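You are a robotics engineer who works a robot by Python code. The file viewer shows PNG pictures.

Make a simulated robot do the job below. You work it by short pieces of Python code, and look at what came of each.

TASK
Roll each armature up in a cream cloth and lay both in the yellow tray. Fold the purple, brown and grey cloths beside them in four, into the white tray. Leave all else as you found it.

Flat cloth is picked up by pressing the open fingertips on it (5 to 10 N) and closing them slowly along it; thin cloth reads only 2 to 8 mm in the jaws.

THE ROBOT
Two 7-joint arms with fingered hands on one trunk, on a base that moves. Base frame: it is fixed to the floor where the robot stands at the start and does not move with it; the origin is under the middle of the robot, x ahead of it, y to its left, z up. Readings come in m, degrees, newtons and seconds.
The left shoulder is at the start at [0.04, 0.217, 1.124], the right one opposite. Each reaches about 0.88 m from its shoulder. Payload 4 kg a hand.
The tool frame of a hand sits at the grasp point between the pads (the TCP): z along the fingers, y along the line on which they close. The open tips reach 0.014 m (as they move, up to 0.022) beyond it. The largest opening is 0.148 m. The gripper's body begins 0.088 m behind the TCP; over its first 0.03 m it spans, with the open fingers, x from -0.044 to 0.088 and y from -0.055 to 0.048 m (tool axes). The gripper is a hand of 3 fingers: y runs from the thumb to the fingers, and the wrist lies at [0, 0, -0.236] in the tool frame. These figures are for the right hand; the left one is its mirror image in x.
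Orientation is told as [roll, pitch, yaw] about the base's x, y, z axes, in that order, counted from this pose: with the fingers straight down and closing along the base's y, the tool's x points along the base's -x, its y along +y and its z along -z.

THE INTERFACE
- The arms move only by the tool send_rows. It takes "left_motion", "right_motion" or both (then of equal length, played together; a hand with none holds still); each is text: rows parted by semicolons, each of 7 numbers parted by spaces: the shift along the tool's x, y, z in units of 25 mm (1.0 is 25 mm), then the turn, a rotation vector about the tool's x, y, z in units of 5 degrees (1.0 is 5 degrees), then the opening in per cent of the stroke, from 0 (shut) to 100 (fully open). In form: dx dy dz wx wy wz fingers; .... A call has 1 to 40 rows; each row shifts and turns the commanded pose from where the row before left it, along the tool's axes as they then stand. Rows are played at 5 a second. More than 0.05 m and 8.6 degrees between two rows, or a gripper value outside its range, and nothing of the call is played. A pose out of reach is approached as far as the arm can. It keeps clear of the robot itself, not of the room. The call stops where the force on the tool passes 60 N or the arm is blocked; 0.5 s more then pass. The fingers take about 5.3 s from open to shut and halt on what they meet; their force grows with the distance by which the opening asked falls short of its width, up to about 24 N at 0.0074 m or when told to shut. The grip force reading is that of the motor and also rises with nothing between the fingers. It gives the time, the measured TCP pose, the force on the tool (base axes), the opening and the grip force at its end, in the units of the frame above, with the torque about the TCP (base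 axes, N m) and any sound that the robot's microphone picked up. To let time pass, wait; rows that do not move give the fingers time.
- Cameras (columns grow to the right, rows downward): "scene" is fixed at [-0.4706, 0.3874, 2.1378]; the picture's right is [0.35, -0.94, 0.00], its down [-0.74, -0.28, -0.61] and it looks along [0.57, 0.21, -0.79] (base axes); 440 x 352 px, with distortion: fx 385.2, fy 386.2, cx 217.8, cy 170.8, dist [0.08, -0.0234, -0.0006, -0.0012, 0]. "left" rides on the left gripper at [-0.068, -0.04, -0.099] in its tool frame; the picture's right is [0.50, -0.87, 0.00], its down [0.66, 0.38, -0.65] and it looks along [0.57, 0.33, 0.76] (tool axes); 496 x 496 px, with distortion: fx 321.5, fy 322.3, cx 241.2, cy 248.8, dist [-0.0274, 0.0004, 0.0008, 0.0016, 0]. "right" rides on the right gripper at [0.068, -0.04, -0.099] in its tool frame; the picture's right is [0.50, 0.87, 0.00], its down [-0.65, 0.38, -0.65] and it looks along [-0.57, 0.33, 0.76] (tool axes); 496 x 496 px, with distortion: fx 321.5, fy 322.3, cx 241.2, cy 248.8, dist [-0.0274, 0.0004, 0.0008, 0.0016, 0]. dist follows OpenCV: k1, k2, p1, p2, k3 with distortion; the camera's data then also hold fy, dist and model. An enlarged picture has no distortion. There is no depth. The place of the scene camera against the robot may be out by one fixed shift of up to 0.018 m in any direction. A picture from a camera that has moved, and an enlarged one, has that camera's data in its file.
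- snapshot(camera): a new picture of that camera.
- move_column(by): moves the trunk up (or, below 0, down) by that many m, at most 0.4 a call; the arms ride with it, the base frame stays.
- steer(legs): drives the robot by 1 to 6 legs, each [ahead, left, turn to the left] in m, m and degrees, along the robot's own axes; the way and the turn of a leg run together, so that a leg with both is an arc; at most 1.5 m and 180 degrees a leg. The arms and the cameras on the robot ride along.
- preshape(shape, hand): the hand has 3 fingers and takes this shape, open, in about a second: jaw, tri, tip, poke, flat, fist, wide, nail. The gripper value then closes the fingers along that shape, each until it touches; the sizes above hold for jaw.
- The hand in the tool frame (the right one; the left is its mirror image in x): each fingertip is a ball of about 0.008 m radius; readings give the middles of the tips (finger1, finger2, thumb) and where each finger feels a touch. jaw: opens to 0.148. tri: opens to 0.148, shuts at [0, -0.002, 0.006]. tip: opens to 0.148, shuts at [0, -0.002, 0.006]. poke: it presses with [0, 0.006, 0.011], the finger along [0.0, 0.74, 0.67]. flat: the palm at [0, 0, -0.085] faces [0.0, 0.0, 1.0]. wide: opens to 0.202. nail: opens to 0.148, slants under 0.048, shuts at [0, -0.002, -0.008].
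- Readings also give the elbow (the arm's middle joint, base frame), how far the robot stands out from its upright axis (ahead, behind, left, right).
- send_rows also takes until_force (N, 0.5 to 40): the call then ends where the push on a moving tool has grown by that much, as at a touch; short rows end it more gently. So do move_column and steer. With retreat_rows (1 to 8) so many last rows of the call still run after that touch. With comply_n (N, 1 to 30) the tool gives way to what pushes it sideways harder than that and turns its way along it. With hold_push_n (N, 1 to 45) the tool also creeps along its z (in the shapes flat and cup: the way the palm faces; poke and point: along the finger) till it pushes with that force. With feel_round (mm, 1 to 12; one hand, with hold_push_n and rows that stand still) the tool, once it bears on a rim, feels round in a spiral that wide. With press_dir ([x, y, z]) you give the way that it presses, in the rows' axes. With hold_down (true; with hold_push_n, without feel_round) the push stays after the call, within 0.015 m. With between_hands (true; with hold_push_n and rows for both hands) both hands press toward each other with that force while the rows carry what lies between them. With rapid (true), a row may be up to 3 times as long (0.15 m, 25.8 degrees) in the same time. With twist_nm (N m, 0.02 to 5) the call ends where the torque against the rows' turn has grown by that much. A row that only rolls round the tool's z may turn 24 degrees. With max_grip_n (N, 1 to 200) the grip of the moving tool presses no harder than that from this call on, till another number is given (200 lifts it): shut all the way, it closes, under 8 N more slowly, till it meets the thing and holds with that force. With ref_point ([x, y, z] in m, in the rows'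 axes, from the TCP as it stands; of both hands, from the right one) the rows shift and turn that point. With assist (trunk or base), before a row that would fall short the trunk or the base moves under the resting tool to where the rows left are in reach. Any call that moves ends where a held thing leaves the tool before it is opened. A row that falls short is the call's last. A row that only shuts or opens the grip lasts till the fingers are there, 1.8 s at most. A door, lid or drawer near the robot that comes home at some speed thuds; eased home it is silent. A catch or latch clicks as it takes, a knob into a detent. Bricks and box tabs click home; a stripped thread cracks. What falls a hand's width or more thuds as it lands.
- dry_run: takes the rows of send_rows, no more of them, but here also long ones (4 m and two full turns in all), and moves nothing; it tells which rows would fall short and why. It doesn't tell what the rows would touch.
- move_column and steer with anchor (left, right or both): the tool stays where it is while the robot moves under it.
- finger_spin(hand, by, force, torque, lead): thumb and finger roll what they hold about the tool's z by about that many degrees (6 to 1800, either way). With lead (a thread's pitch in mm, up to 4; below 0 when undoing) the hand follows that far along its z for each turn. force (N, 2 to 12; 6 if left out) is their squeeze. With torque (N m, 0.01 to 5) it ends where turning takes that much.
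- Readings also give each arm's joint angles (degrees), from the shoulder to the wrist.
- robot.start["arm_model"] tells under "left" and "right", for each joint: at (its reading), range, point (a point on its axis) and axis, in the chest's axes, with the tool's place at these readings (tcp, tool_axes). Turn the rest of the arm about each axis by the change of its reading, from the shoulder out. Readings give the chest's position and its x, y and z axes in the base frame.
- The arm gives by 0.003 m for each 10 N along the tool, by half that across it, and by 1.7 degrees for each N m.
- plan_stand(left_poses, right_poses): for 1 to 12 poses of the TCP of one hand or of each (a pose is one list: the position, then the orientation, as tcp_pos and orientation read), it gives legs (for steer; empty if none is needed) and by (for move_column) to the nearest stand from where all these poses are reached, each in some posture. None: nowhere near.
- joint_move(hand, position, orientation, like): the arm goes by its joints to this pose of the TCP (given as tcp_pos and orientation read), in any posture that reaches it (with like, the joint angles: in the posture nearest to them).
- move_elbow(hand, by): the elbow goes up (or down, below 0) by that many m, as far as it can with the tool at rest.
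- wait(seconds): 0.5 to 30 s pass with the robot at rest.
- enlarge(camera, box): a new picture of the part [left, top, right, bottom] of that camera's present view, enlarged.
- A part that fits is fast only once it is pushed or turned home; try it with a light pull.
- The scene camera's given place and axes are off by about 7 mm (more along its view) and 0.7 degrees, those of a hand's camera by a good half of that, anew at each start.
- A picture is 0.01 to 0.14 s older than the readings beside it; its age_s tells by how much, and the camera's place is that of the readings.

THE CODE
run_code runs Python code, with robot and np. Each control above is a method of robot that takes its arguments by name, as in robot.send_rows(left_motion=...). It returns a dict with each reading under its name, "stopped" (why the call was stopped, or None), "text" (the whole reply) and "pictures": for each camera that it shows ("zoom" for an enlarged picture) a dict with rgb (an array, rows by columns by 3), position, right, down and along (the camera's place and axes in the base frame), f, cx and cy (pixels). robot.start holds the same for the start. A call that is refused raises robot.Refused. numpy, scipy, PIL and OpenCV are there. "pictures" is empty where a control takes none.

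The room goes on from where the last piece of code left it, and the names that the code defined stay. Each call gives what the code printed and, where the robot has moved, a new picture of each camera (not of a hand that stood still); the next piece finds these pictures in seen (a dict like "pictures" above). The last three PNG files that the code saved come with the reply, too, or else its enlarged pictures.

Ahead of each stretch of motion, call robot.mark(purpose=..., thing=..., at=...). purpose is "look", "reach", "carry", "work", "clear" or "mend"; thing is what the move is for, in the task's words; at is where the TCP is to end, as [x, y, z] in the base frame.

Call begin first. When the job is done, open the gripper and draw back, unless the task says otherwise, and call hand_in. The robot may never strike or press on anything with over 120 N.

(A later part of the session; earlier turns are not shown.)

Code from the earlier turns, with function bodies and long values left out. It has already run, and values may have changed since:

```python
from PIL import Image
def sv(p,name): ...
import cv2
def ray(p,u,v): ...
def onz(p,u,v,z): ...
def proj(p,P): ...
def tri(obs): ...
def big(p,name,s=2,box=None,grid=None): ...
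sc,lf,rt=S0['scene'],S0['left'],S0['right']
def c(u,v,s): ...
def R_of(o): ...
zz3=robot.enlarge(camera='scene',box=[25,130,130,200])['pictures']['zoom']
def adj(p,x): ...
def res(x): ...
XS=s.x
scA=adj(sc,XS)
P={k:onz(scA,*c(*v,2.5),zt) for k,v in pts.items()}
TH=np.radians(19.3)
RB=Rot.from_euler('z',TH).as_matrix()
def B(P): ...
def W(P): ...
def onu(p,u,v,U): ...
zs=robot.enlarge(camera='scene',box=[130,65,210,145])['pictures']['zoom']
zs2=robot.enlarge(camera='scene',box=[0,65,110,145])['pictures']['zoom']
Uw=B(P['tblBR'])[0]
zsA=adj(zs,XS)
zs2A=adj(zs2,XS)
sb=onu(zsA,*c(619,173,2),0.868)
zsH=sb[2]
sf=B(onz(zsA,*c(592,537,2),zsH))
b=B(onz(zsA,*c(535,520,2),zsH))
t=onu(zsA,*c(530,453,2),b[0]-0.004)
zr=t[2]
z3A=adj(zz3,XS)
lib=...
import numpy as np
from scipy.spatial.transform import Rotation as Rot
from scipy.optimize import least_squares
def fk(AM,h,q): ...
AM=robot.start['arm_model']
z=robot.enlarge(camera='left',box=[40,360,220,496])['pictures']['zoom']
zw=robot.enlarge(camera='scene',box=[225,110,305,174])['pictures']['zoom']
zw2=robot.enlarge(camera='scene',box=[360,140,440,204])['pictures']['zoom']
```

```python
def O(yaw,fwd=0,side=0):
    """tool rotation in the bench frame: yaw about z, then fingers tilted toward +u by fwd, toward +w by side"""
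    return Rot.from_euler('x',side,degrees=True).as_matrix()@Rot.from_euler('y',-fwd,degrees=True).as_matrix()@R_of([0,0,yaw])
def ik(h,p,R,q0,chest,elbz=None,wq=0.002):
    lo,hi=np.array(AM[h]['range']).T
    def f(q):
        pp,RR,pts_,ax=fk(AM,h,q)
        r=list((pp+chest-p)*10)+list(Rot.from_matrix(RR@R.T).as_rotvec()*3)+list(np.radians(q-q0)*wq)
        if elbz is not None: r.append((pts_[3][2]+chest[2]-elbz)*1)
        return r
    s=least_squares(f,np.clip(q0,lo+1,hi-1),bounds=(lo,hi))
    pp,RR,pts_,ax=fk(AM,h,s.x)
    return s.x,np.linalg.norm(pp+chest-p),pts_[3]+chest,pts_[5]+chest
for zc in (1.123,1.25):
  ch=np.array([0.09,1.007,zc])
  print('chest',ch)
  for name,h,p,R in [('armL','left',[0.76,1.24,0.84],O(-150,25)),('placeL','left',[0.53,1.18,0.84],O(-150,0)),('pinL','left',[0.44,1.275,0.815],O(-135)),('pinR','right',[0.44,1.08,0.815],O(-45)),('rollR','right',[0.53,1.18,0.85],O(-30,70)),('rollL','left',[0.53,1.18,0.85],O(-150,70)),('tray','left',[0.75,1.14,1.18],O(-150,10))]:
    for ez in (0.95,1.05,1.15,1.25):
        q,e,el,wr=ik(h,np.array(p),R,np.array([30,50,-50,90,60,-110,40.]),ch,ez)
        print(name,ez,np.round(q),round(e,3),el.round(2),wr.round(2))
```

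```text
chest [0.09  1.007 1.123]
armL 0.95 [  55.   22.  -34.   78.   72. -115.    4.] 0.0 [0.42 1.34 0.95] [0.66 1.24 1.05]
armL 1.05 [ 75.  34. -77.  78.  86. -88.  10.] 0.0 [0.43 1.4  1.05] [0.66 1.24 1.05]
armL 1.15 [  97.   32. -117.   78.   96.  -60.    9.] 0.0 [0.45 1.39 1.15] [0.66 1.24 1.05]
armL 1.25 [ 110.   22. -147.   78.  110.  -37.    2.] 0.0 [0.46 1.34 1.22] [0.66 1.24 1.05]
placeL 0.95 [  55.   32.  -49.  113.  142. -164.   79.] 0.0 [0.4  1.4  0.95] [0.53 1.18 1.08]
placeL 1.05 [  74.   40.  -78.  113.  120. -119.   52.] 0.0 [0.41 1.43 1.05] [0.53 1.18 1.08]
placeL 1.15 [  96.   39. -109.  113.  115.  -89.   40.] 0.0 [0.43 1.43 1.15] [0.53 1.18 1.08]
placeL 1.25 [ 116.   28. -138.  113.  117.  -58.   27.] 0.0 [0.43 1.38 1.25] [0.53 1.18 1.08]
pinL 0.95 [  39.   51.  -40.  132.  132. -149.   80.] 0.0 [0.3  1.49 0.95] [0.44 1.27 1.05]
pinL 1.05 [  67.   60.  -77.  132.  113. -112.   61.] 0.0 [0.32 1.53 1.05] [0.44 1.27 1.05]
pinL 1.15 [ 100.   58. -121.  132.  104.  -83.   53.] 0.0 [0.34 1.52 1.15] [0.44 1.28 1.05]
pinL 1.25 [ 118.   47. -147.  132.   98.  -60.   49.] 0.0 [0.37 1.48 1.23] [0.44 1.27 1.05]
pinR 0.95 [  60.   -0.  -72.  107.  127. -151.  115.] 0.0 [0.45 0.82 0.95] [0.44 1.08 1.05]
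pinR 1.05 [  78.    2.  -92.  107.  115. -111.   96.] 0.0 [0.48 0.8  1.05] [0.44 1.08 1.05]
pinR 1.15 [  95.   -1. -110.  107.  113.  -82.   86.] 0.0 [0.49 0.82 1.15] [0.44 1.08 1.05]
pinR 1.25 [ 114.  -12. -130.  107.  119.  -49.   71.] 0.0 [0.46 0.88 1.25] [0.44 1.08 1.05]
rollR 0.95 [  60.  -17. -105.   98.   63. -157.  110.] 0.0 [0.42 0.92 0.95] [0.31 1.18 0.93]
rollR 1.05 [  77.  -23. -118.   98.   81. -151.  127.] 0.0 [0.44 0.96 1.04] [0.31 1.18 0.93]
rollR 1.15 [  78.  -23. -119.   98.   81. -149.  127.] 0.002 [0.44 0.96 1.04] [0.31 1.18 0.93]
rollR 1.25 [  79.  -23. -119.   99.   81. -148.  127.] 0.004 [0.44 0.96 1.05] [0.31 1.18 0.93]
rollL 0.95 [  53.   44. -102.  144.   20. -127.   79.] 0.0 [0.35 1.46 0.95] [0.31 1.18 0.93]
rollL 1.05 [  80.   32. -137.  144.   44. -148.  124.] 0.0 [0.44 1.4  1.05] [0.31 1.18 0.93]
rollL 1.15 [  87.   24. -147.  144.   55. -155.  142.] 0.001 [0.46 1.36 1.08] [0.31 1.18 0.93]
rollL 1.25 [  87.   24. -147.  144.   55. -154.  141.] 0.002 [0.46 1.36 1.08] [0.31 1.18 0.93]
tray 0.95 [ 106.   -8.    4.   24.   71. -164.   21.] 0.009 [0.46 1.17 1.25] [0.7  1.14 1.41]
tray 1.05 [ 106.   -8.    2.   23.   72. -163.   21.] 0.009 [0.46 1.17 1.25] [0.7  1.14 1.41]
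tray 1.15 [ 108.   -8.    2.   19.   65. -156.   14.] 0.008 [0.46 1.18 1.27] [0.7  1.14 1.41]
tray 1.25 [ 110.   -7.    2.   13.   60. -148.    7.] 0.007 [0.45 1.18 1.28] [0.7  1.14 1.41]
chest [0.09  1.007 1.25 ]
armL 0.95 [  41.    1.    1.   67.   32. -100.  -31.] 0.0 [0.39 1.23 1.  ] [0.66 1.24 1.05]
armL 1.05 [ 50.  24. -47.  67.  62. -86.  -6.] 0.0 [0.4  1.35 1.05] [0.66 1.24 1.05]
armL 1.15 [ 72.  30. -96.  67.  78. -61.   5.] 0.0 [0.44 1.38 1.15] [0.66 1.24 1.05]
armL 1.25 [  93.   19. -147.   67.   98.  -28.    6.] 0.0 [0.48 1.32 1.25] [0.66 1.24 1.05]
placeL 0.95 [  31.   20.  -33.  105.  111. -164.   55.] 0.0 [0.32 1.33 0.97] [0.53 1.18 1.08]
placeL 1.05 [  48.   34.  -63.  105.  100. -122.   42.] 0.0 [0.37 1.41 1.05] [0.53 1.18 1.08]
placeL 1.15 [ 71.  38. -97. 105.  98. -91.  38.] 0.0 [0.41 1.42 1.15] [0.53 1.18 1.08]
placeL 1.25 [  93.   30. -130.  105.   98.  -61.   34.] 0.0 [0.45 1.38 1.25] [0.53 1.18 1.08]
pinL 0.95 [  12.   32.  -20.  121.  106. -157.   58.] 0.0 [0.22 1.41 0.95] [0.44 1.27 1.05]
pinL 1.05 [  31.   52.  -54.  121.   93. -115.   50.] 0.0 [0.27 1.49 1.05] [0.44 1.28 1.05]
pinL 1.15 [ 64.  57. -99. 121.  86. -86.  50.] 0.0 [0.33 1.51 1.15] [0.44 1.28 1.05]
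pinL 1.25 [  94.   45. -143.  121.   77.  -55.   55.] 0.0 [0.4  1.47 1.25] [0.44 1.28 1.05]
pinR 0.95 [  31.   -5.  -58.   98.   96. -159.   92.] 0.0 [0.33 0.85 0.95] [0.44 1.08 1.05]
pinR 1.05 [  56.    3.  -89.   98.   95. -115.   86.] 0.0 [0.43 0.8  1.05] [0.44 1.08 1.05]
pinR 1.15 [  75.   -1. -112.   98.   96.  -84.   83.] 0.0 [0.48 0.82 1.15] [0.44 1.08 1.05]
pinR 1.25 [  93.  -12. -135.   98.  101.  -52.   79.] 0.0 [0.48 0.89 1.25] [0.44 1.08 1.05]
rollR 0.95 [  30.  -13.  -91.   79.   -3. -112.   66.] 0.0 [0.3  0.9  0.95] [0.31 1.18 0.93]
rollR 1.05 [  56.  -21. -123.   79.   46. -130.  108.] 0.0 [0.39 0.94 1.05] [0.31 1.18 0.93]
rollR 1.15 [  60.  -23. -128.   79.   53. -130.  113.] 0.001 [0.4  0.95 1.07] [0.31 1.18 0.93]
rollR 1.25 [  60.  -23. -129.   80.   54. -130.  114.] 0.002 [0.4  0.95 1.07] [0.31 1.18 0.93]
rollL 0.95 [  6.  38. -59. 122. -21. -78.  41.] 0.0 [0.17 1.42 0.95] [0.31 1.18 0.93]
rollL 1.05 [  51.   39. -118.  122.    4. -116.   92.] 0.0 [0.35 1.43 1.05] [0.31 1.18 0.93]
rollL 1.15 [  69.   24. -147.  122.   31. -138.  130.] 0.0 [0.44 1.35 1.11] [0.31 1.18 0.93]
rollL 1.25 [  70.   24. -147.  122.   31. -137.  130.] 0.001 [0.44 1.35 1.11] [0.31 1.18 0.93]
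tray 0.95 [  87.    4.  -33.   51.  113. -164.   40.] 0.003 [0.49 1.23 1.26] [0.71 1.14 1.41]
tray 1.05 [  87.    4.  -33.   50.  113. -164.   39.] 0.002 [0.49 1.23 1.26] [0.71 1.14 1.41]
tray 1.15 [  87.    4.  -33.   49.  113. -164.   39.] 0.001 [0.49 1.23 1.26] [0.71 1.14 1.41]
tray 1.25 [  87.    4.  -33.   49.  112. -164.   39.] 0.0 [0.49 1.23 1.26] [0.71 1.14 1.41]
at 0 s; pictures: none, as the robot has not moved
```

```python
ch=np.array([0.075,1.007,1.273])
for h,p,R,ez in [('left',[0.55,1.24,0.96],O(-150,20),1.12),('right',[0.42,0.80,1.0],O(-30,0),1.15)]:
    q,e,el,wr=ik(h,np.array(p),R,np.array([30,50,-50,90,60,-110,40.]),ch,ez)
    print(h,q.round(),e)
    q0=np.array(AM[h]['at'])
    for s in np.linspace(0,1,9):
        pp,RR,pts_,ax=fk(AM,h,q0+(q-q0)*s); print('  ',(pp+ch).round(2),(pts_[5]+ch).round(2),(pts_[3]+ch).round(2))
```

```text
left [  51.   47.  -57.  122.   91. -118.   41.] 1.7214973797249276e-07
   [0.43 1.54 1.15] [0.43 1.54 1.39] [0.47 1.27 1.34]
   [0.43 1.63 1.22] [0.39 1.54 1.43] [0.47 1.3  1.31]
   [0.44 1.68 1.33] [0.37 1.51 1.48] [0.46 1.33 1.28]
   [0.48 1.66 1.43] [0.39 1.46 1.5 ] [0.45 1.36 1.25]
   [0.56 1.58 1.49] [0.42 1.4  1.5 ] [0.44 1.38 1.22]
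   [0.65 1.47 1.47] [0.45 1.34 1.46] [0.42 1.4  1.19]
   [0.7  1.35 1.34] [0.48 1.29 1.39] [0.39 1.43 1.16]
   [0.68 1.27 1.15] [0.49 1.25 1.29] [0.36 1.45 1.14]
   [0.55 1.24 0.96] [0.47 1.24 1.18] [0.33 1.47 1.12]
right [  60.   46.  -60.  135.  134. -140.   76.] 7.362186928073905e-07
   [0.45 1.05 1.16] [0.44 1.05 1.39] [0.47 0.78 1.36]
   [0.36 1.11 1.18] [0.45 1.02 1.37] [0.47 0.75 1.32]
   [0.32 1.16 1.27] [0.46 0.99 1.35] [0.47 0.71 1.29]
   [0.38 1.17 1.37] [0.47 0.95 1.33] [0.46 0.68 1.26]
   [0.49 1.14 1.38] [0.46 0.92 1.31] [0.45 0.65 1.23]
   [0.58 1.09 1.28] [0.46 0.89 1.29] [0.43 0.62 1.2 ]
   [0.58 1.   1.14] [0.45 0.86 1.27] [0.41 0.59 1.18]
   [0.5  0.9  1.04] [0.44 0.83 1.25] [0.38 0.57 1.16]
   [0.42 0.8  1.  ] [0.42 0.8  1.24] [0.35 0.54 1.15]
at 0 s; pictures: none, as the robot has not moved
```

```python
def rpy_of(Rw): return Rot.from_matrix(Rw@np.diag([-1,1,-1])).as_euler('xyz',degrees=True)
ST=dict(robot.start)
def upd(r):
    ST.update({k:v for k,v in r.items() if k!='pictures'}); return r
def pose(h): return B(np.array(ST[h+'_tcp_pos'])), RB.T@R_of(ST[h+'_orientation'])
def show(*hs):
    print('t',ST['t'],'stopped',ST.get('stopped'),'base',B([*ST['robot x, y, heading'][:2],0])[:2],ST['robot x, y, heading'][2],'chest z',ST['chest position'][2])
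    for h in hs or ('left','right'):
        p,R=pose(h)
        print(h,p,'rpy',rpy_of(R).round(1),'F',B(ST[h+'_wrist_force']).round(1),'w',ST[h+'_grip_width'],'g',ST[h+'_gripper_force'],'q',np.round(ST[h+'_joint angles']),'elb',B(ST[h+'_elbow']).round(2))
robot.mark(purpose='reach',thing='first armature',at=[0.42,0.24,1.04])
r=upd(robot.move_column(by=0.15)); show()
ch=np.array(ST['chest position'])
qR,e,_,_=ik('right',np.array([0.40,-0.20,1.04]),O(-30),np.array([50,40,-60,110,100,-110,50.]),ch,1.24); print(qR,e)
qL,e,_,_=ik('left',np.array([0.42,0.24,1.04]),O(-150),np.array([50,40,-60,110,100,-110,50.]),ch,1.24); print(qL,e)
robot.mark(purpose='reach',thing='cream cloth',at=[0.40,-0.20,1.04])
r=upd(robot.joint_move(hand='right',position=[0.40,-0.20,1.04],orientation=[0,0,-30],like=list(map(float,qR)))); print(r['text'])
```

```text
t 2.6 stopped None base [-0.002  -0.0008] 0.2 chest z 1.2733
left [0.5199 0.3873 1.1446] rpy [ -0.1   0.2 -19.3] F [ 0.3 -0.1  0. ] w 0.1478 g 0.1 q [ 100.    3.   80.  100.  -60. -120.   27.] elb [0.46 0.12 1.34]
right [ 0.3754 -0.0775  1.1511] rpy [ -0.1   0.2 -19.4] F [ 0.1 -0.6  0.3] w 0.1478 g 0.0 q [ 102.    6.  -82.  106. -115.  117.  151.] elb [ 0.3  -0.35  1.36]
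[  81.3799   46.8203  -78.7351  124.8635  129.4566 -120.5914   58.598 ] 1.170724349376047e-07
[  80.1563   51.4393  -77.0218  120.3196  128.9266 -120.6998   49.3499] 8.161341411744874e-08
t: 9.9
left_tcp_pos: [0.3624, 0.5363, 1.1463]
left_orientation: [0.0, 0.2, 0.0]
left_wrist_force: [0.1, -0.3, 0.3]
left_ft_torque: [0.06, 0.03, 0.0]
left_grip_width: 0.1478
left_gripper_force: 0.0
left_shape: jaw
left_fingertips: [[-0.0707, 0.0415, 0.0063], [0.0705, 0.0408, 0.0056], [-0.0001, -0.0816, 0.0053]]
left_joint angles: [99.6, 2.6, 80.4, 100.4, -60.2, -120.1, 26.4]
left_elbow: [0.398, 0.263, 1.344]
right_tcp_pos: [0.3999, -0.1998, 1.0402]
right_orientation: [0.1, 0.1, -30.1]
right_wrist_force: [0.5, 0.2, 0.0]
right_ft_torque: [-0.05, 0.06, 0.01]
right_grip_width: 0.1478
right_gripper_force: 0.1
right_shape: jaw
right_fingertips: [[0.0705, 0.0411, 0.0053], [-0.0718, 0.0404, 0.0058], [-0.0006, -0.082, 0.0055]]
right_joint angles: [83.0, 47.3, -80.8, 125.9, 128.1, -118.0, 57.9]
right_elbow: [0.308, -0.465, 1.25]
trunk travel left (down, up): [-0.444, 0.061]
robot x, y, heading: [-0.0016, -0.0014, 0.2]
stands out: [0.49, 0.28, 0.59, 0.53]
chest position: [0.0056, 0.0002, 1.2772]
chest axes: [[1.0, 0.0, -0.0044], [0.0, 1.0, -0.0001], [0.0044, 0.0001, 1.0]]
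at 10 s; pictures: scene, right, left
```

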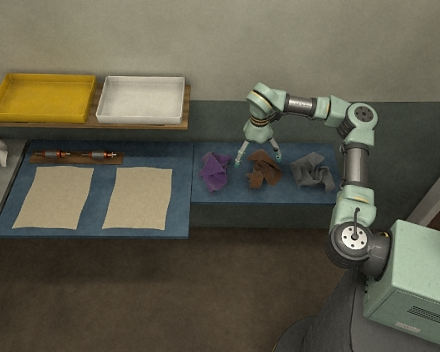

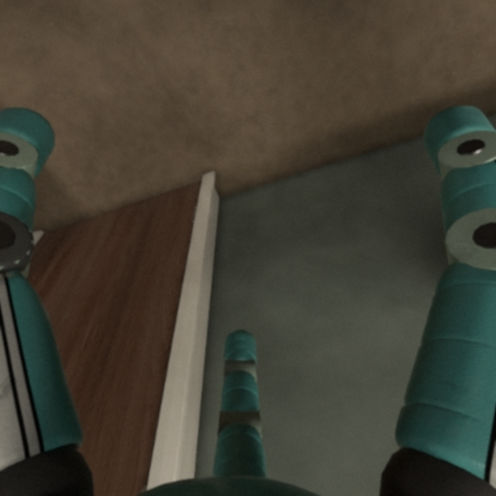

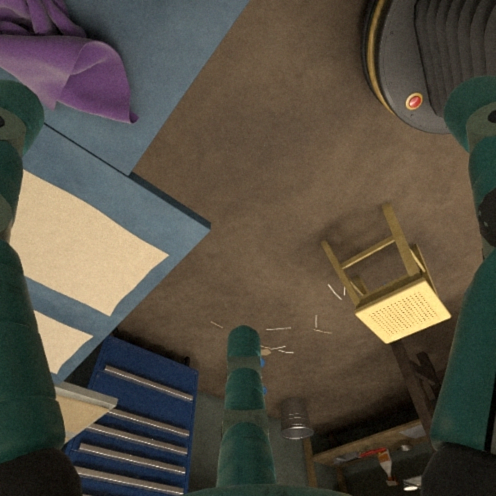

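```python
L1=seen['left']
print(B(onz(L1,117,402,0.8)),B(onz(L1,55,380,0.8)),B(onz(L1,66,440,0.8)))
for a,b in [((408,594),(210,226)),((306,647),(168,255)),((173,764),(111,316))]:
    P_,e=tri([(lf,*c(*a,2)),(L1,*b)]); print(B(P_),e)
robot.mark(purpose='reach',thing='first armature',at=[0.42,0.24,1.04])
r=upd(robot.joint_move(hand='left',position=[0.42,0.24,1.04],orientation=[0,0,-150],like=list(map(float,qL)))); show(); print(ST['stands out'])
```

```text
[0.2042 1.3593 0.8   ] [0.4053 1.3466 0.8   ] [0.2022 1.8094 0.8   ]
[0.4023 0.6002 0.8207] [np.float64(0.0008512453774298662), np.float64(0.0008512453774298173)]
[0.4148 0.7145 0.8044] [np.float64(0.0009142875118062623), np.float64(0.0009142875118062599)]
[0.4172 0.9498 0.8073] [np.float64(0.0009847812056931835), np.float64(0.000984781205693135)]
t 17.9 stopped None base [-0.002  -0.0008] 0.2 chest z 1.2739
left [0.4762 0.0874 1.0399] rpy [  -0.    -0.2 -169.4] F [ 0.   0.1 -0.6] w 0.1478 g 0.2 q [  80.   52.  -76.  121.  130. -122.   50.] elb [0.43 0.36 1.24]
right [ 0.3114 -0.3206  1.0402] rpy [  0.1   0.1 -49.3] F [-0.1 -0.1 -0.3] w 0.1478 g 0.0 q [  84.   47.  -81.  126.  129. -118.   58.] elb [ 0.14 -0.54  1.25]
[0.51, 0.28, 0.56, 0.53]
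at 18 s; pictures: scene, left
```

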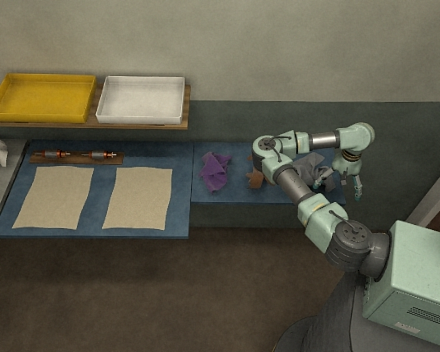

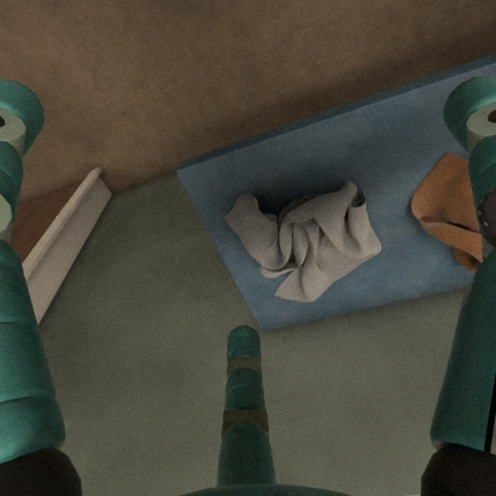

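```python
G0=seen['left']
robot.mark(purpose='reach',thing='first armature',at=W([0.495,1.247,1.04]).tolist())
r=upd(robot.steer(legs=[[0,0,19.1],[0.077,1.005,0]])); show(); print(r['text'][:200])
```

```text
t 24.7 stopped None base [0.0863 1.0096] 18.6 chest z 1.2739
left [0.509  1.2427 1.0402] rpy [   0.    -0.3 -150.8] F [-0.3  0.   0. ] w 0.1478 g 0.0 q [  80.   52.  -76.  121.  130. -122.   50.] elb [0.38 1.49 1.24]
right [0.4838 0.8033 1.0401] rpy [  0.2   0.1 -30.7] F [-0.1  0.3 -0.2] w 0.1478 g 0.0 q [  84.   47.  -81.  126.  129. -118.   58.] elb [0.39 0.54 1.25]
t: 24.7
left_tcp_pos: [0.0697, 1.3411, 1.0402]
left_orientation: [0.0, -0.3, -131.5]
left_wrist_force: [-0.3, -0.1, 0.0]
left_ft_torque: [0.02, -0.04, 0.01]
left_grip_width: 0.1478
left_gripper_force:
at 25 s; pictures: scene, right, left
```

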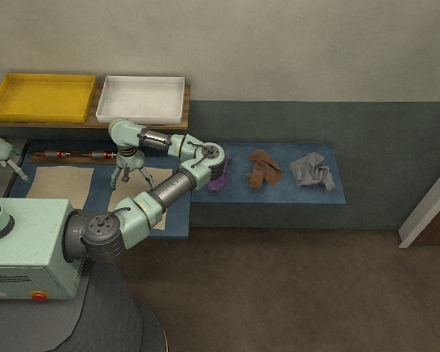

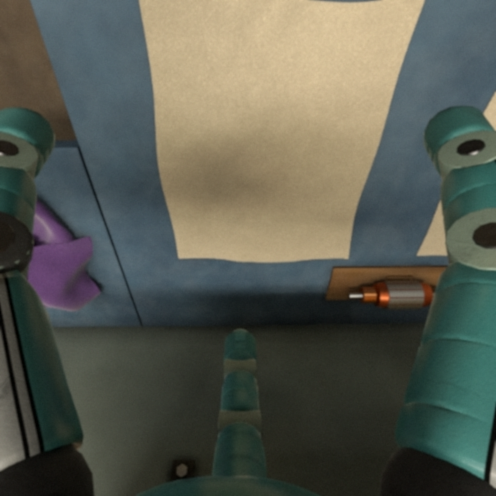

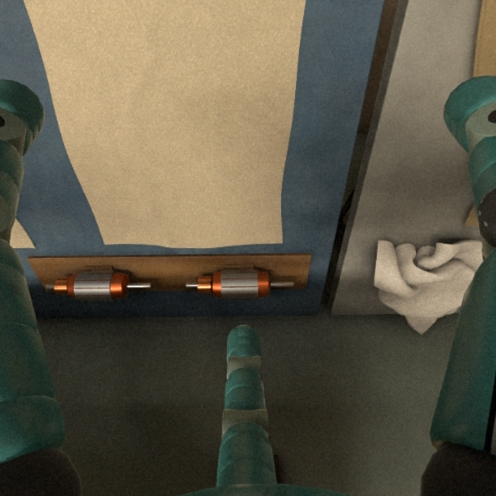

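```python
L2,R2,SC2=seen['left'],seen['right'],seen['scene']
zl=robot.enlarge(camera='left',box=[10,210,170,370])['pictures']['zoom']; big(zl,'a.png',2)
zl2=robot.enlarge(camera='left',box=[165,205,325,365])['pictures']['zoom']; big(zl2,'b.png',2)
zr_=robot.enlarge(camera='right',box=[310,220,450,360])['pictures']['zoom']; big(zr_,'c.png',2)
```

```text
at 25 s; pictures: a.png, b.png, c.png
```

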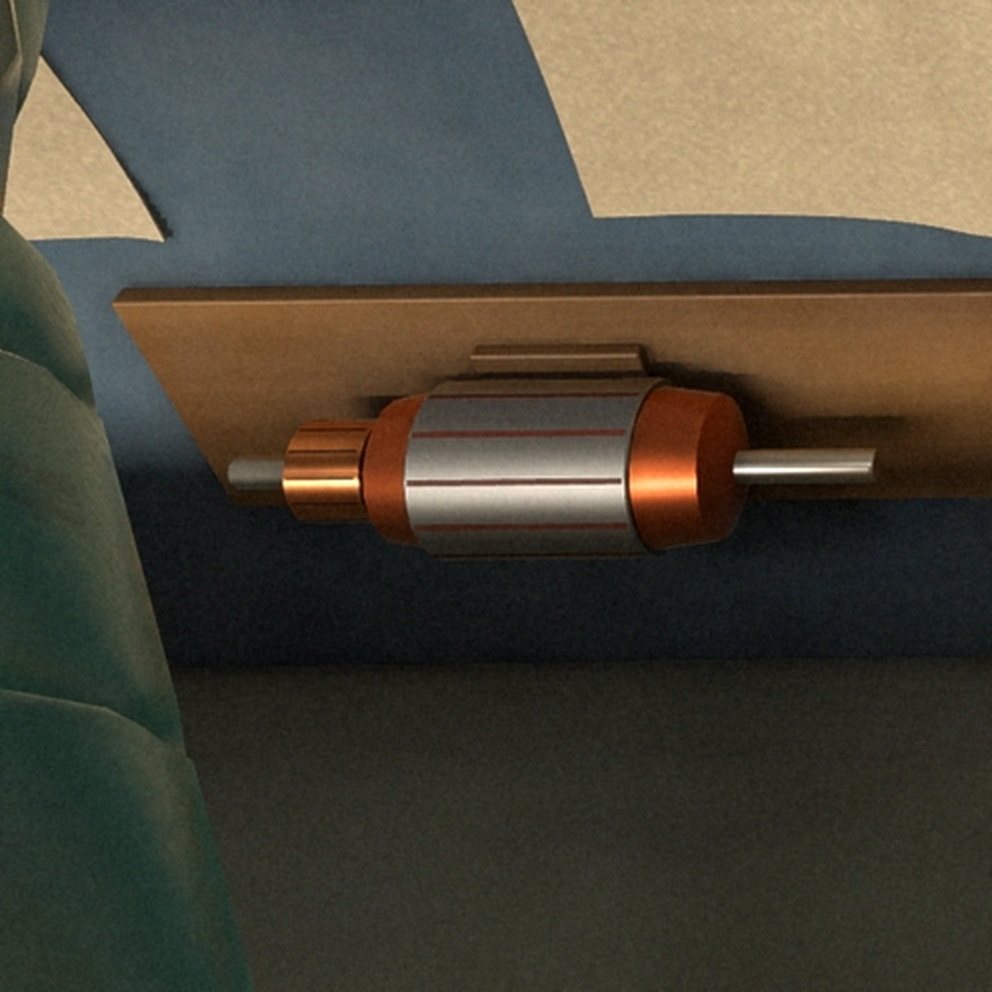

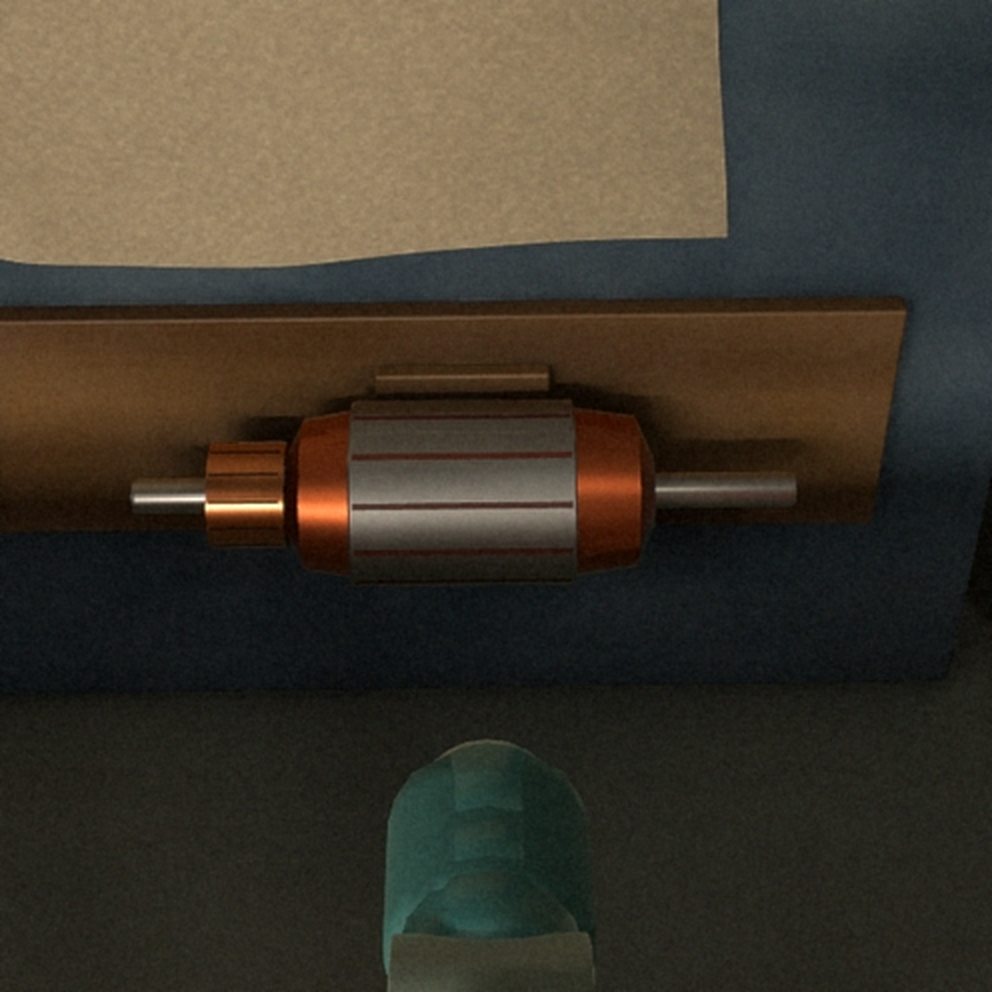

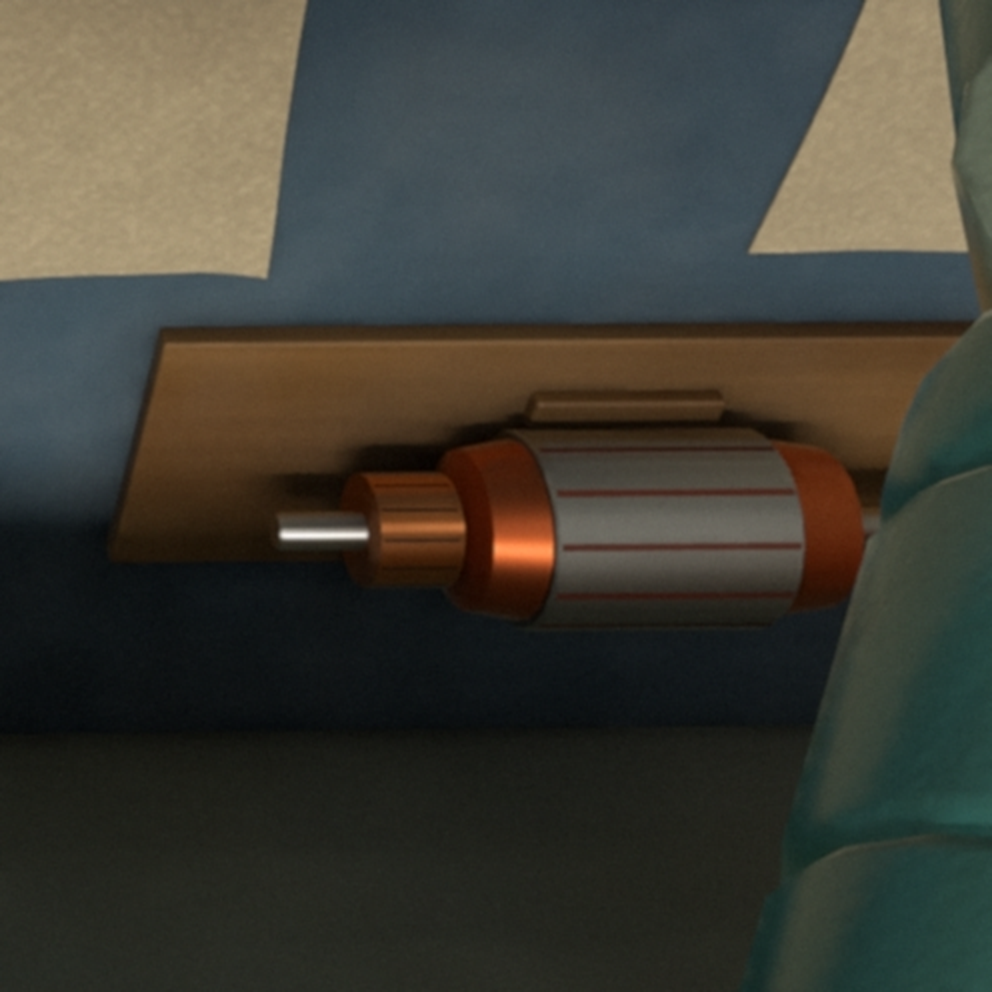

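```python
for n,a,b,s_ in [('c2 farL',(165,241),(269,279),(768,373)),('c1 farR',(593,217),(749,252),(575,377)),('board FR',(114,304),(164,343),(810,343)),('shaft2R',(231,474),(279,532),(762,265))]:
    P_,e=tri([(zl,*c(*a,2)),(zr_,*c(*b,2))]); print(n,B(P_),np.round(e,4))
    P_,e=tri([(zl,*c(*a,2)),(zr_,*c(*b,2)),(z3A,*c(*s_,2))]); print(n,B(P_),np.round(e,4))
for n,a,s_ in [('shaft1R',(133,497),(374,258)),('shaft1L',(797,489),(80,253)),('c1 farL',(727,237),(101,366))]:
    P_,e=tri([(zl2,*c(*a,2)),(z3A,*c(*s_,2))]); print(n,B(P_),np.round(e,4))
for z_ in (0.825,0.83):
  for uv in [(133,497),(207,495),(297,494),(351,493),(574,491),(645,490),(797,489)]: print(uv,B(onz(zl2,*c(*uv,2),z_)))
o,d1=ray(zl2,*c(462,400,2)); o,d2=ray(zl2,*c(462,584,2)); 
print('dia',np.arccos(d1@d2)*np.linalg.norm(onz(zl2,*c(462,492,2),0.828)-o))
```

```text
c2 farL [0.714  0.9511 0.806 ] [0.0011 0.0011]
c2 farL [0.7132 0.9515 0.8062] [0.0006 0.0017 0.0012]
c1 farR [0.712  1.0486 0.8017] [0.0012 0.0012]
c1 farR [0.7112 1.0493 0.8023] [0.0011 0.0018 0.0013]
board FR [0.7309 0.9325 0.8078] [0.0005 0.0005]
board FR [0.7305 0.9328 0.808 ] [0.0004 0.0007 0.0005]
shaft2R [0.7641 0.957  0.8307] [0.0002 0.0002]
shaft2R [0.7631 0.9576 0.8312] [0.0001 0.001  0.0011]
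shaft1R [0.7671 1.1589 0.8269] [0.0003 0.0003]
shaft1L [0.7722 1.3129 0.8215] [0.0005 0.0005]
c1 farL [0.7171 1.2951 0.7968] [0.0012 0.0012]
(133, 497) [0.7687 1.1584 0.825 ]
(207, 495) [0.7682 1.1756 0.825 ]
(297, 494) [0.7681 1.1965 0.825 ]
(351, 493) [0.7679 1.209  0.825 ]
(574, 491) [0.7678 1.2605 0.825 ]
(645, 490) [0.7677 1.2769 0.825 ]
(797, 489) [0.7677 1.3119 0.825 ]
(133, 497) [0.7633 1.1597 0.83  ]
(207, 495) [0.7629 1.1767 0.83  ]
(297, 494) [0.7628 1.1972 0.83  ]
(351, 493) [0.7626 1.2096 0.83  ]
(574, 491) [0.7625 1.2603 0.83  ]
(645, 490) [0.7623 1.2764 0.83  ]
(797, 489) [0.7624 1.3108 0.83  ]
dia 0.041812049640951844
at 25 s; pictures: none, as the robot has not moved
```

```python
za=robot.enlarge(camera='right',box=[130,396,230,496])['pictures']['zoom']
zb=robot.enlarge(camera='left',box=[230,396,330,496])['pictures']['zoom']
def gam(p,g=0.5):
    q=dict(p); q['rgb']=(255*(np.asarray(p['rgb'])/255.)**g).astype('uint8'); return q
big(gam(za),'a.png',1.3); big(gam(zb),'b.png',1.3)
print(onu(R2,181,470,0.865),onu(L2,280,465,0.865))
```

```text
[0.865  0.7231 1.0212] [0.865  1.2817 1.0215]
at 25 s; pictures: a.png, b.png
```

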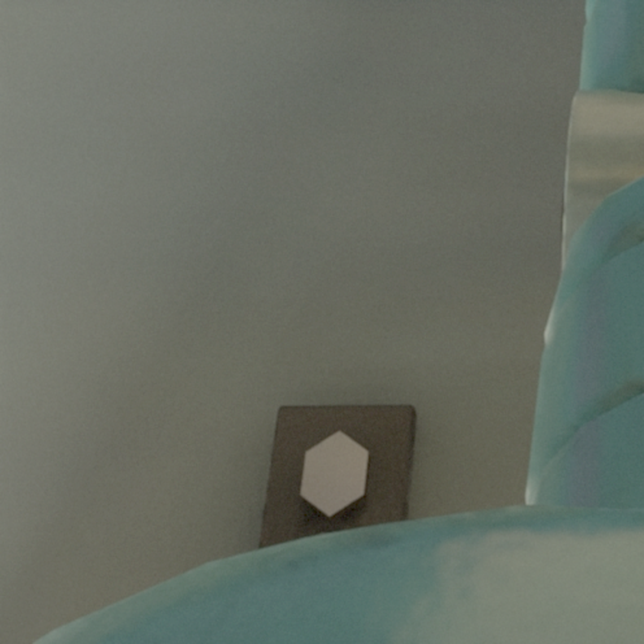

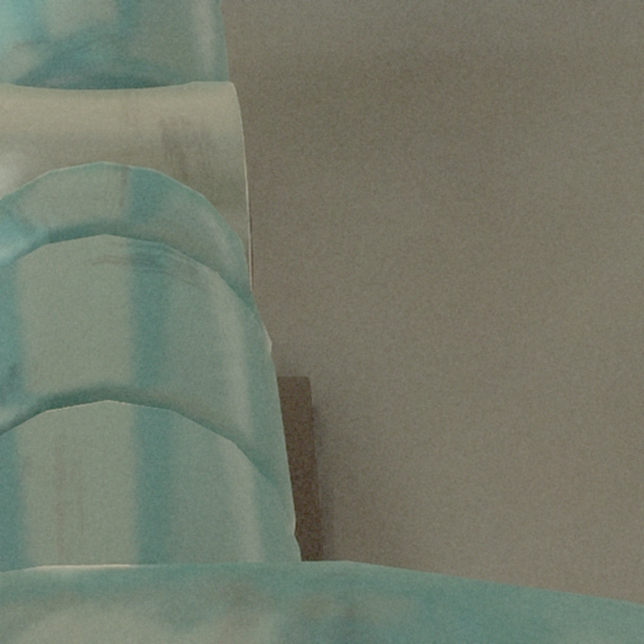

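```python
from scipy.spatial.transform import Slerp
from scipy.ndimage import gaussian_filter1d
OPEN={'left':0.148,'right':0.148}
ZT=0.801
def sample(h,wps,v=0.035,wv=7.0,blend=0.8,start=None):
    """wps: list of (p,R,open[,rows]); returns per-row poses"""
    p0,R0=start[:2] if start else pose(h); g0=start[2] if start else OPEN[h]
    Ps=[p0];Rs=[R0];G=[g0];T=[0.]
    for w in wps:
        p=Ps[-1] if w[0] is None else np.array(w[0],float); R=Rs[-1] if w[1] is None else w[1]; g=G[-1] if w[2] is None else w[2]
        n=max(np.linalg.norm(p-Ps[-1])/v,np.degrees(Rot.from_matrix(Rs[-1].T@R).magnitude())/wv,1e-3)
        if len(w)>3 and w[3]: n=w[3]
        Ps.append(p);Rs.append(R);G.append(g);T.append(T[-1]+n)
    return np.array(Ps),Rs,np.array(G),np.array(T)
def dense(Ps,Rs,G,T,blend=0.7,N=None):
    pad=1.5*blend
    N=N or int(np.ceil(T[-1]+2*pad-1e-6)); K=20
    t=np.linspace(-pad,T[-1]+pad,N*K+1); tc=np.clip(t,0,T[-1])
    p=np.stack([np.interp(tc,T,Ps[:,i]) for i in range(3)],1)
    q=Slerp(T,Rot.from_matrix(np.array(Rs)))(tc).as_quat()
    for i in range(1,len(q)):
        if q[i]@q[i-1]<0: q[i]=-q[i]
    g=np.interp(tc,T,G)
    if blend>0:
        sg=blend/(t[1]-t[0]); p=gaussian_filter1d(p,sg,axis=0,mode='nearest'); q=gaussian_filter1d(q,sg,axis=0,mode='nearest')
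    p=p[::K];Rm=Rot.from_quat(q[::K]).as_matrix();g=g[::K]
    p[0]=Ps[0];Rm[0]=Rs[0];p[-1]=Ps[-1];Rm[-1]=Rs[-1];g[-1]=G[-1]
    return p,Rm,g
def rows(p,Rm,g):
    out=[]
    for i in range(1,len(p)):
        d=Rm[i-1].T@(p[i]-p[i-1])/0.025; w=np.degrees(Rot.from_matrix(Rm[i-1].T@Rm[i]).as_rotvec())/5
        out.append(' '.join('%.4f'%x for x in [*d,*w])+' %.2f'%np.clip(g[i]/0.148*100,0,100))
    return out
def tipsT(h,g):
    r=0.008+g/2; z=0.014-0.008*((r-0.045)/0.037)**2
    return np.array([[0.866*r,0.5*r,z],[-0.866*r,0.5*r,z],[0,-r,z]])
def boxd(p,lo,hi): return np.linalg.norm(np.maximum(0,np.maximum(np.array(lo)-p,p-np.array(hi))))
def clear(h,p,Rm,g):
    ds=[];dt=[];db=[]
    sx=-1 if h=='left' else 1
    for a,R,gg in zip(p,Rm,g):
        S=[([0,0,-0.236],0.055),([0,0,-0.18],0.04),([0,0,-0.115],0.055),([sx*0.07,-0.04,-0.105],0.02)]
        ds.append(min(boxd(a+R@np.array(s),[0.643,0.62,1.125],[0.87,1.38,1.183])-r for s,r in S))
        db.append(min((a+R@np.array(s))[2]-r-ZT for s,r in S))
        dt.append((a+tipsT(h,gg)@R.T)[:,2].min()-0.008-ZT)
    return 'shelf %.3f body-table %.3f tips-table %.3f'%(min(ds),min(db),min(dt))
def plan(left=None,right=None,v=0.035,wv=7.0,blend=0.7):
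    D={h:sample(h,w,v,wv) for h,w in (('left',left),('right',right)) if w}
    if len(D)==2:
        (a,b)=D.values()
        if len(a[3])==len(b[3]):
            T=np.r_[0,np.cumsum(np.maximum(np.diff(a[3]),np.diff(b[3])))]
            D={h:(*d[:3],T) for h,d in D.items()}
        else:
            m=max(a[3][-1],b[3][-1]); D={h:(*d[:3],d[3]*m/d[3][-1]) for h,d in D.items()}
    return {h:dense(*d,blend=blend) for h,d in D.items()}
def go(left=None,right=None,v=0.035,wv=7.0,blend=0.7,dry=False,quiet=False,**kw):
    D=plan(left,right,v,wv,blend); RW={h:rows(*d) for h,d in D.items()}
    n=len(next(iter(RW.values())))
    if not quiet:
        for h,d in D.items(): print(h,n,'rows',clear(h,*d))
    if dry:
        r=robot.dry_run(**{h+'_motion':';'.join(x[:40]) for h,x in RW.items()}); print(r['text']); return D
    for i in range(0,n,40):
        r=upd(robot.send_rows(**{h+'_motion':';'.join(x[i:i+40]) for h,x in RW.items()},**kw))
        for h,d in D.items(): OPEN[h]=d[2][min(i+40,n)]
        if r['stopped']: print('STOPPED',r['stopped']); break
    return r
def mark(purpose,thing,p): robot.mark(purpose=purpose,thing=thing,at=[round(float(x),3) for x in W(p)])
def armTCP(axis,R,back=0.0,off=0.008):
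    # the lone front finger points along +u when upright
    zt_=R[:,2]; fr=np.cross([0,1,0],zt_); fr=fr/np.linalg.norm(fr)*np.sign(fr[0])
    return np.array(axis)-zt_*(0.0135+back)-fr*off
A1=np.array([0.764,1.235,0.829])
Rp=O(-150,45); pp=armTCP(A1,Rp,0.055,0.013); print(pp)
wp=[([0.60,1.237,0.935],O(-150,30),0.10,8),(pp,Rp,0.076,5)]
D=go(left=wp,dry=True)
```

```text
[0.7064 1.235  0.8682]
left 16 rows shelf 0.066 body-table 0.064 tips-table 0.033
every row is in reach
left fingertips at the last pose, as now bent (base frame): [[0.259, 1.324, 0.835], [0.317, 1.42, 0.923], [0.212, 1.458, 0.835]]
at 25 s; pictures: scene
```

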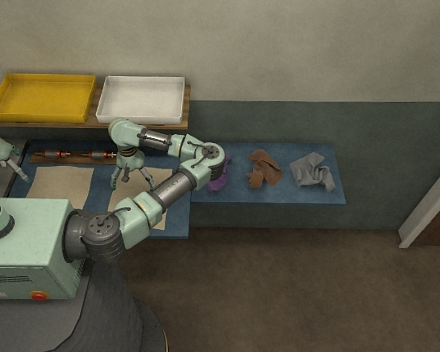

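```python
mark('reach','first armature',pp)
r=go(left=wp); show('left'); print(ST['left_fingertips'])
```

```text
left 16 rows shelf 0.066 body-table 0.064 tips-table 0.033
t 28.5 stopped None base [0.0863 1.0096] 18.6 chest z 1.2739
left [0.7065 1.2348 0.8689] rpy [  26.6   38.1 -141. ] F [3.  1.4 0.2] w 0.0749 g 0.1 q [ 44.  41. -66.  98.  36. -72.  24.] elb [0.35 1.44 1.07]
[[-0.0393, 0.0227, 0.0055], [0.0387, 0.0227, 0.0063], [0.0005, -0.0456, 0.0062]]
at 28 s; pictures: scene, left
```

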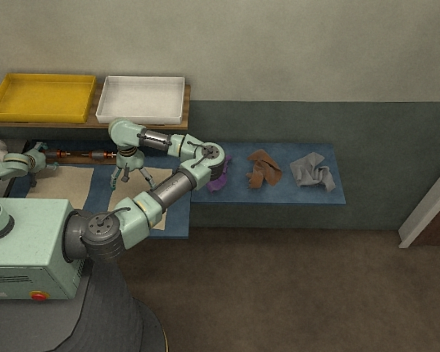

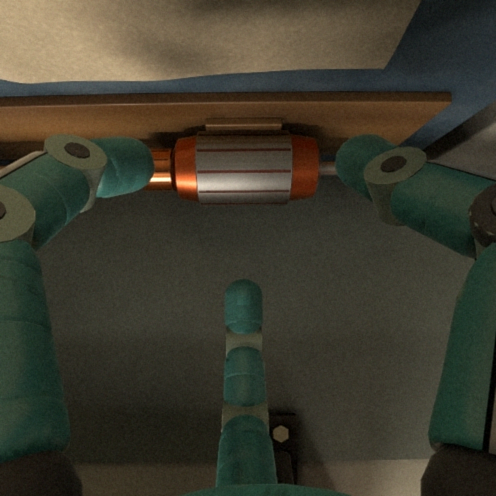

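```python
def tipsT(h,g):
    r=0.008+g/2
    return np.array([[0.866*r,0.5*r,0.006],[-0.866*r,0.5*r,0.006],[0,-r,0.006]])
L3=seen['left']
print(tri([(L3,244,169.5),(zl2,*c(462,492,2))]), B(tri([(L3,244,169.5),(zl2,*c(462,492,2))])[0]))
print(B(tri([(L3,449,101),(zl2,*c(907,311,2))])[0]), B(tri([(L3,385,69),(zl2,*c(727,237,2))])[0]))
p,R=pose('left'); T=W(p+np.array(ST['left_fingertips'])@R.T); print(proj(L3,T))
z=robot.enlarge(camera='left',box=[100,80,400,380])['pictures']['zoom']; im=np.array(gam(z,0.7)['rgb']).copy()
for u,v in proj(z,T): cv2.circle(im,(int(round(u)),int(round(v))),3,(255,0,0),-1)
big({'rgb':im},'a.png',2)
```

```text
(array([0.3198, 1.4209, 0.8216]), [np.float64(0.0007971954484959195), np.float64(0.0007971954484957502)]) [0.7715 1.2354 0.8216]
[0.7356 1.3381 0.7985] [0.7147 1.2961 0.7959]
[[132.6609 177.1372]
 [240.6553 298.7158]
 [351.0648 177.1259]]
at 28 s; pictures: a.png
```

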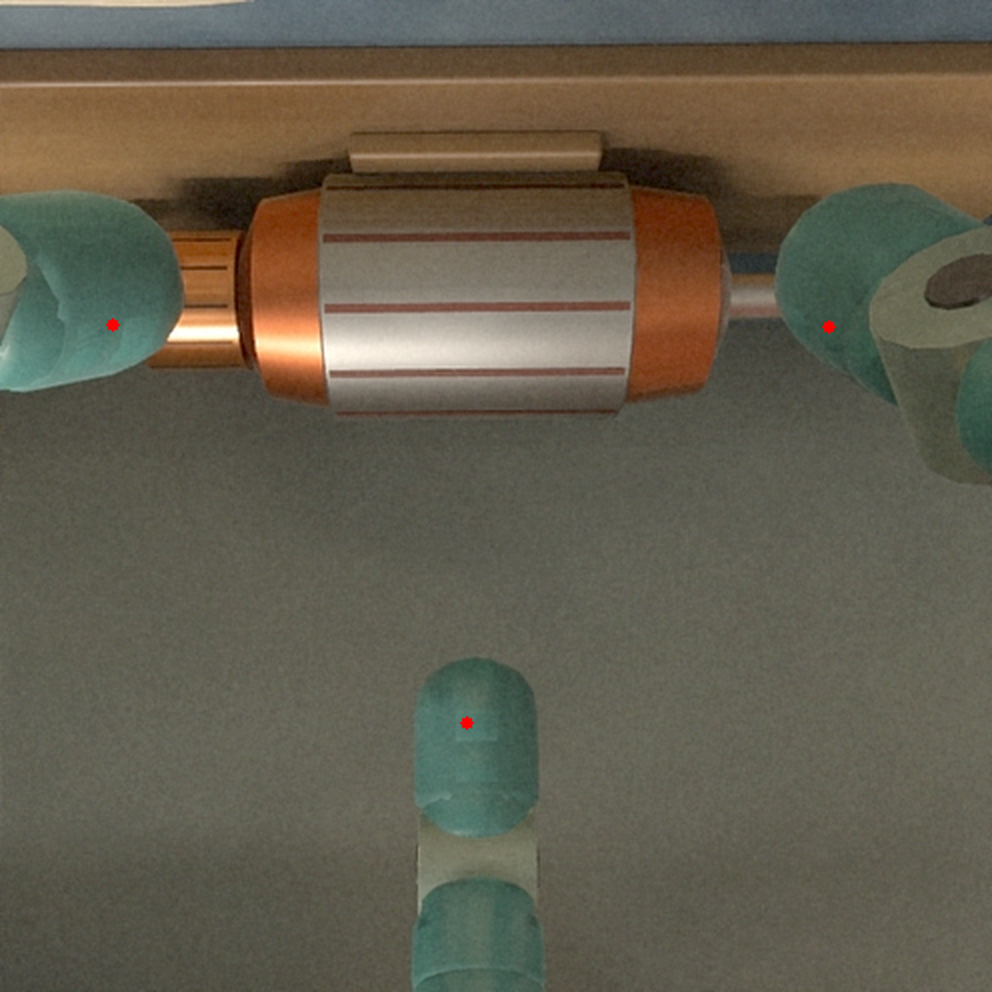

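```python
ZL3a=z
def zoom(cam,box): return robot.enlarge(camera=cam,box=box)['pictures']['zoom']
ZL3b=zoom('left',[330,30,490,190]); big(gam(ZL3b,0.7),'a.png',2)
pR,RR_=pose('right'); TR=W(pR+np.array(ST['right_fingertips'])@RR_.T); TL3=T.copy()
def circ(z,T,r=0.008,g=0.7,s=2):
    im=np.array(Image.fromarray(gam(z,g)['rgb']).resize((int(z['rgb'].shape[1]*s),int(z['rgb'].shape[0]*s)),Image.LANCZOS))
    for t in T:
        d=t-z['position']; d/=np.linalg.norm(d); a=np.cross(d,[0.1,0.2,1]); a/=np.linalg.norm(a); b=np.cross(d,a)
        th=np.linspace(0,2*np.pi,40); uv=(proj(z,t+r*(np.outer(np.cos(th),a)+np.outer(np.sin(th),b)))+.5)*s-.5
        cv2.polylines(im,[np.round(uv).astype(np.int32)],True,(255,0,0),1)
    return im
Image.fromarray(circ(R2,TR)).save('b.png')
TL2=None
pL=np.array([0.0697,1.3411,1.0402]); RL=R_of([0,-0.3,-131.5]); TL2=pL+np.array(robot.start['left_fingertips'])@RL.T
Image.fromarray(circ(L2,TL2)).save('c.png')
```

```text
at 28 s; pictures: a.png, b.png, c.png
```

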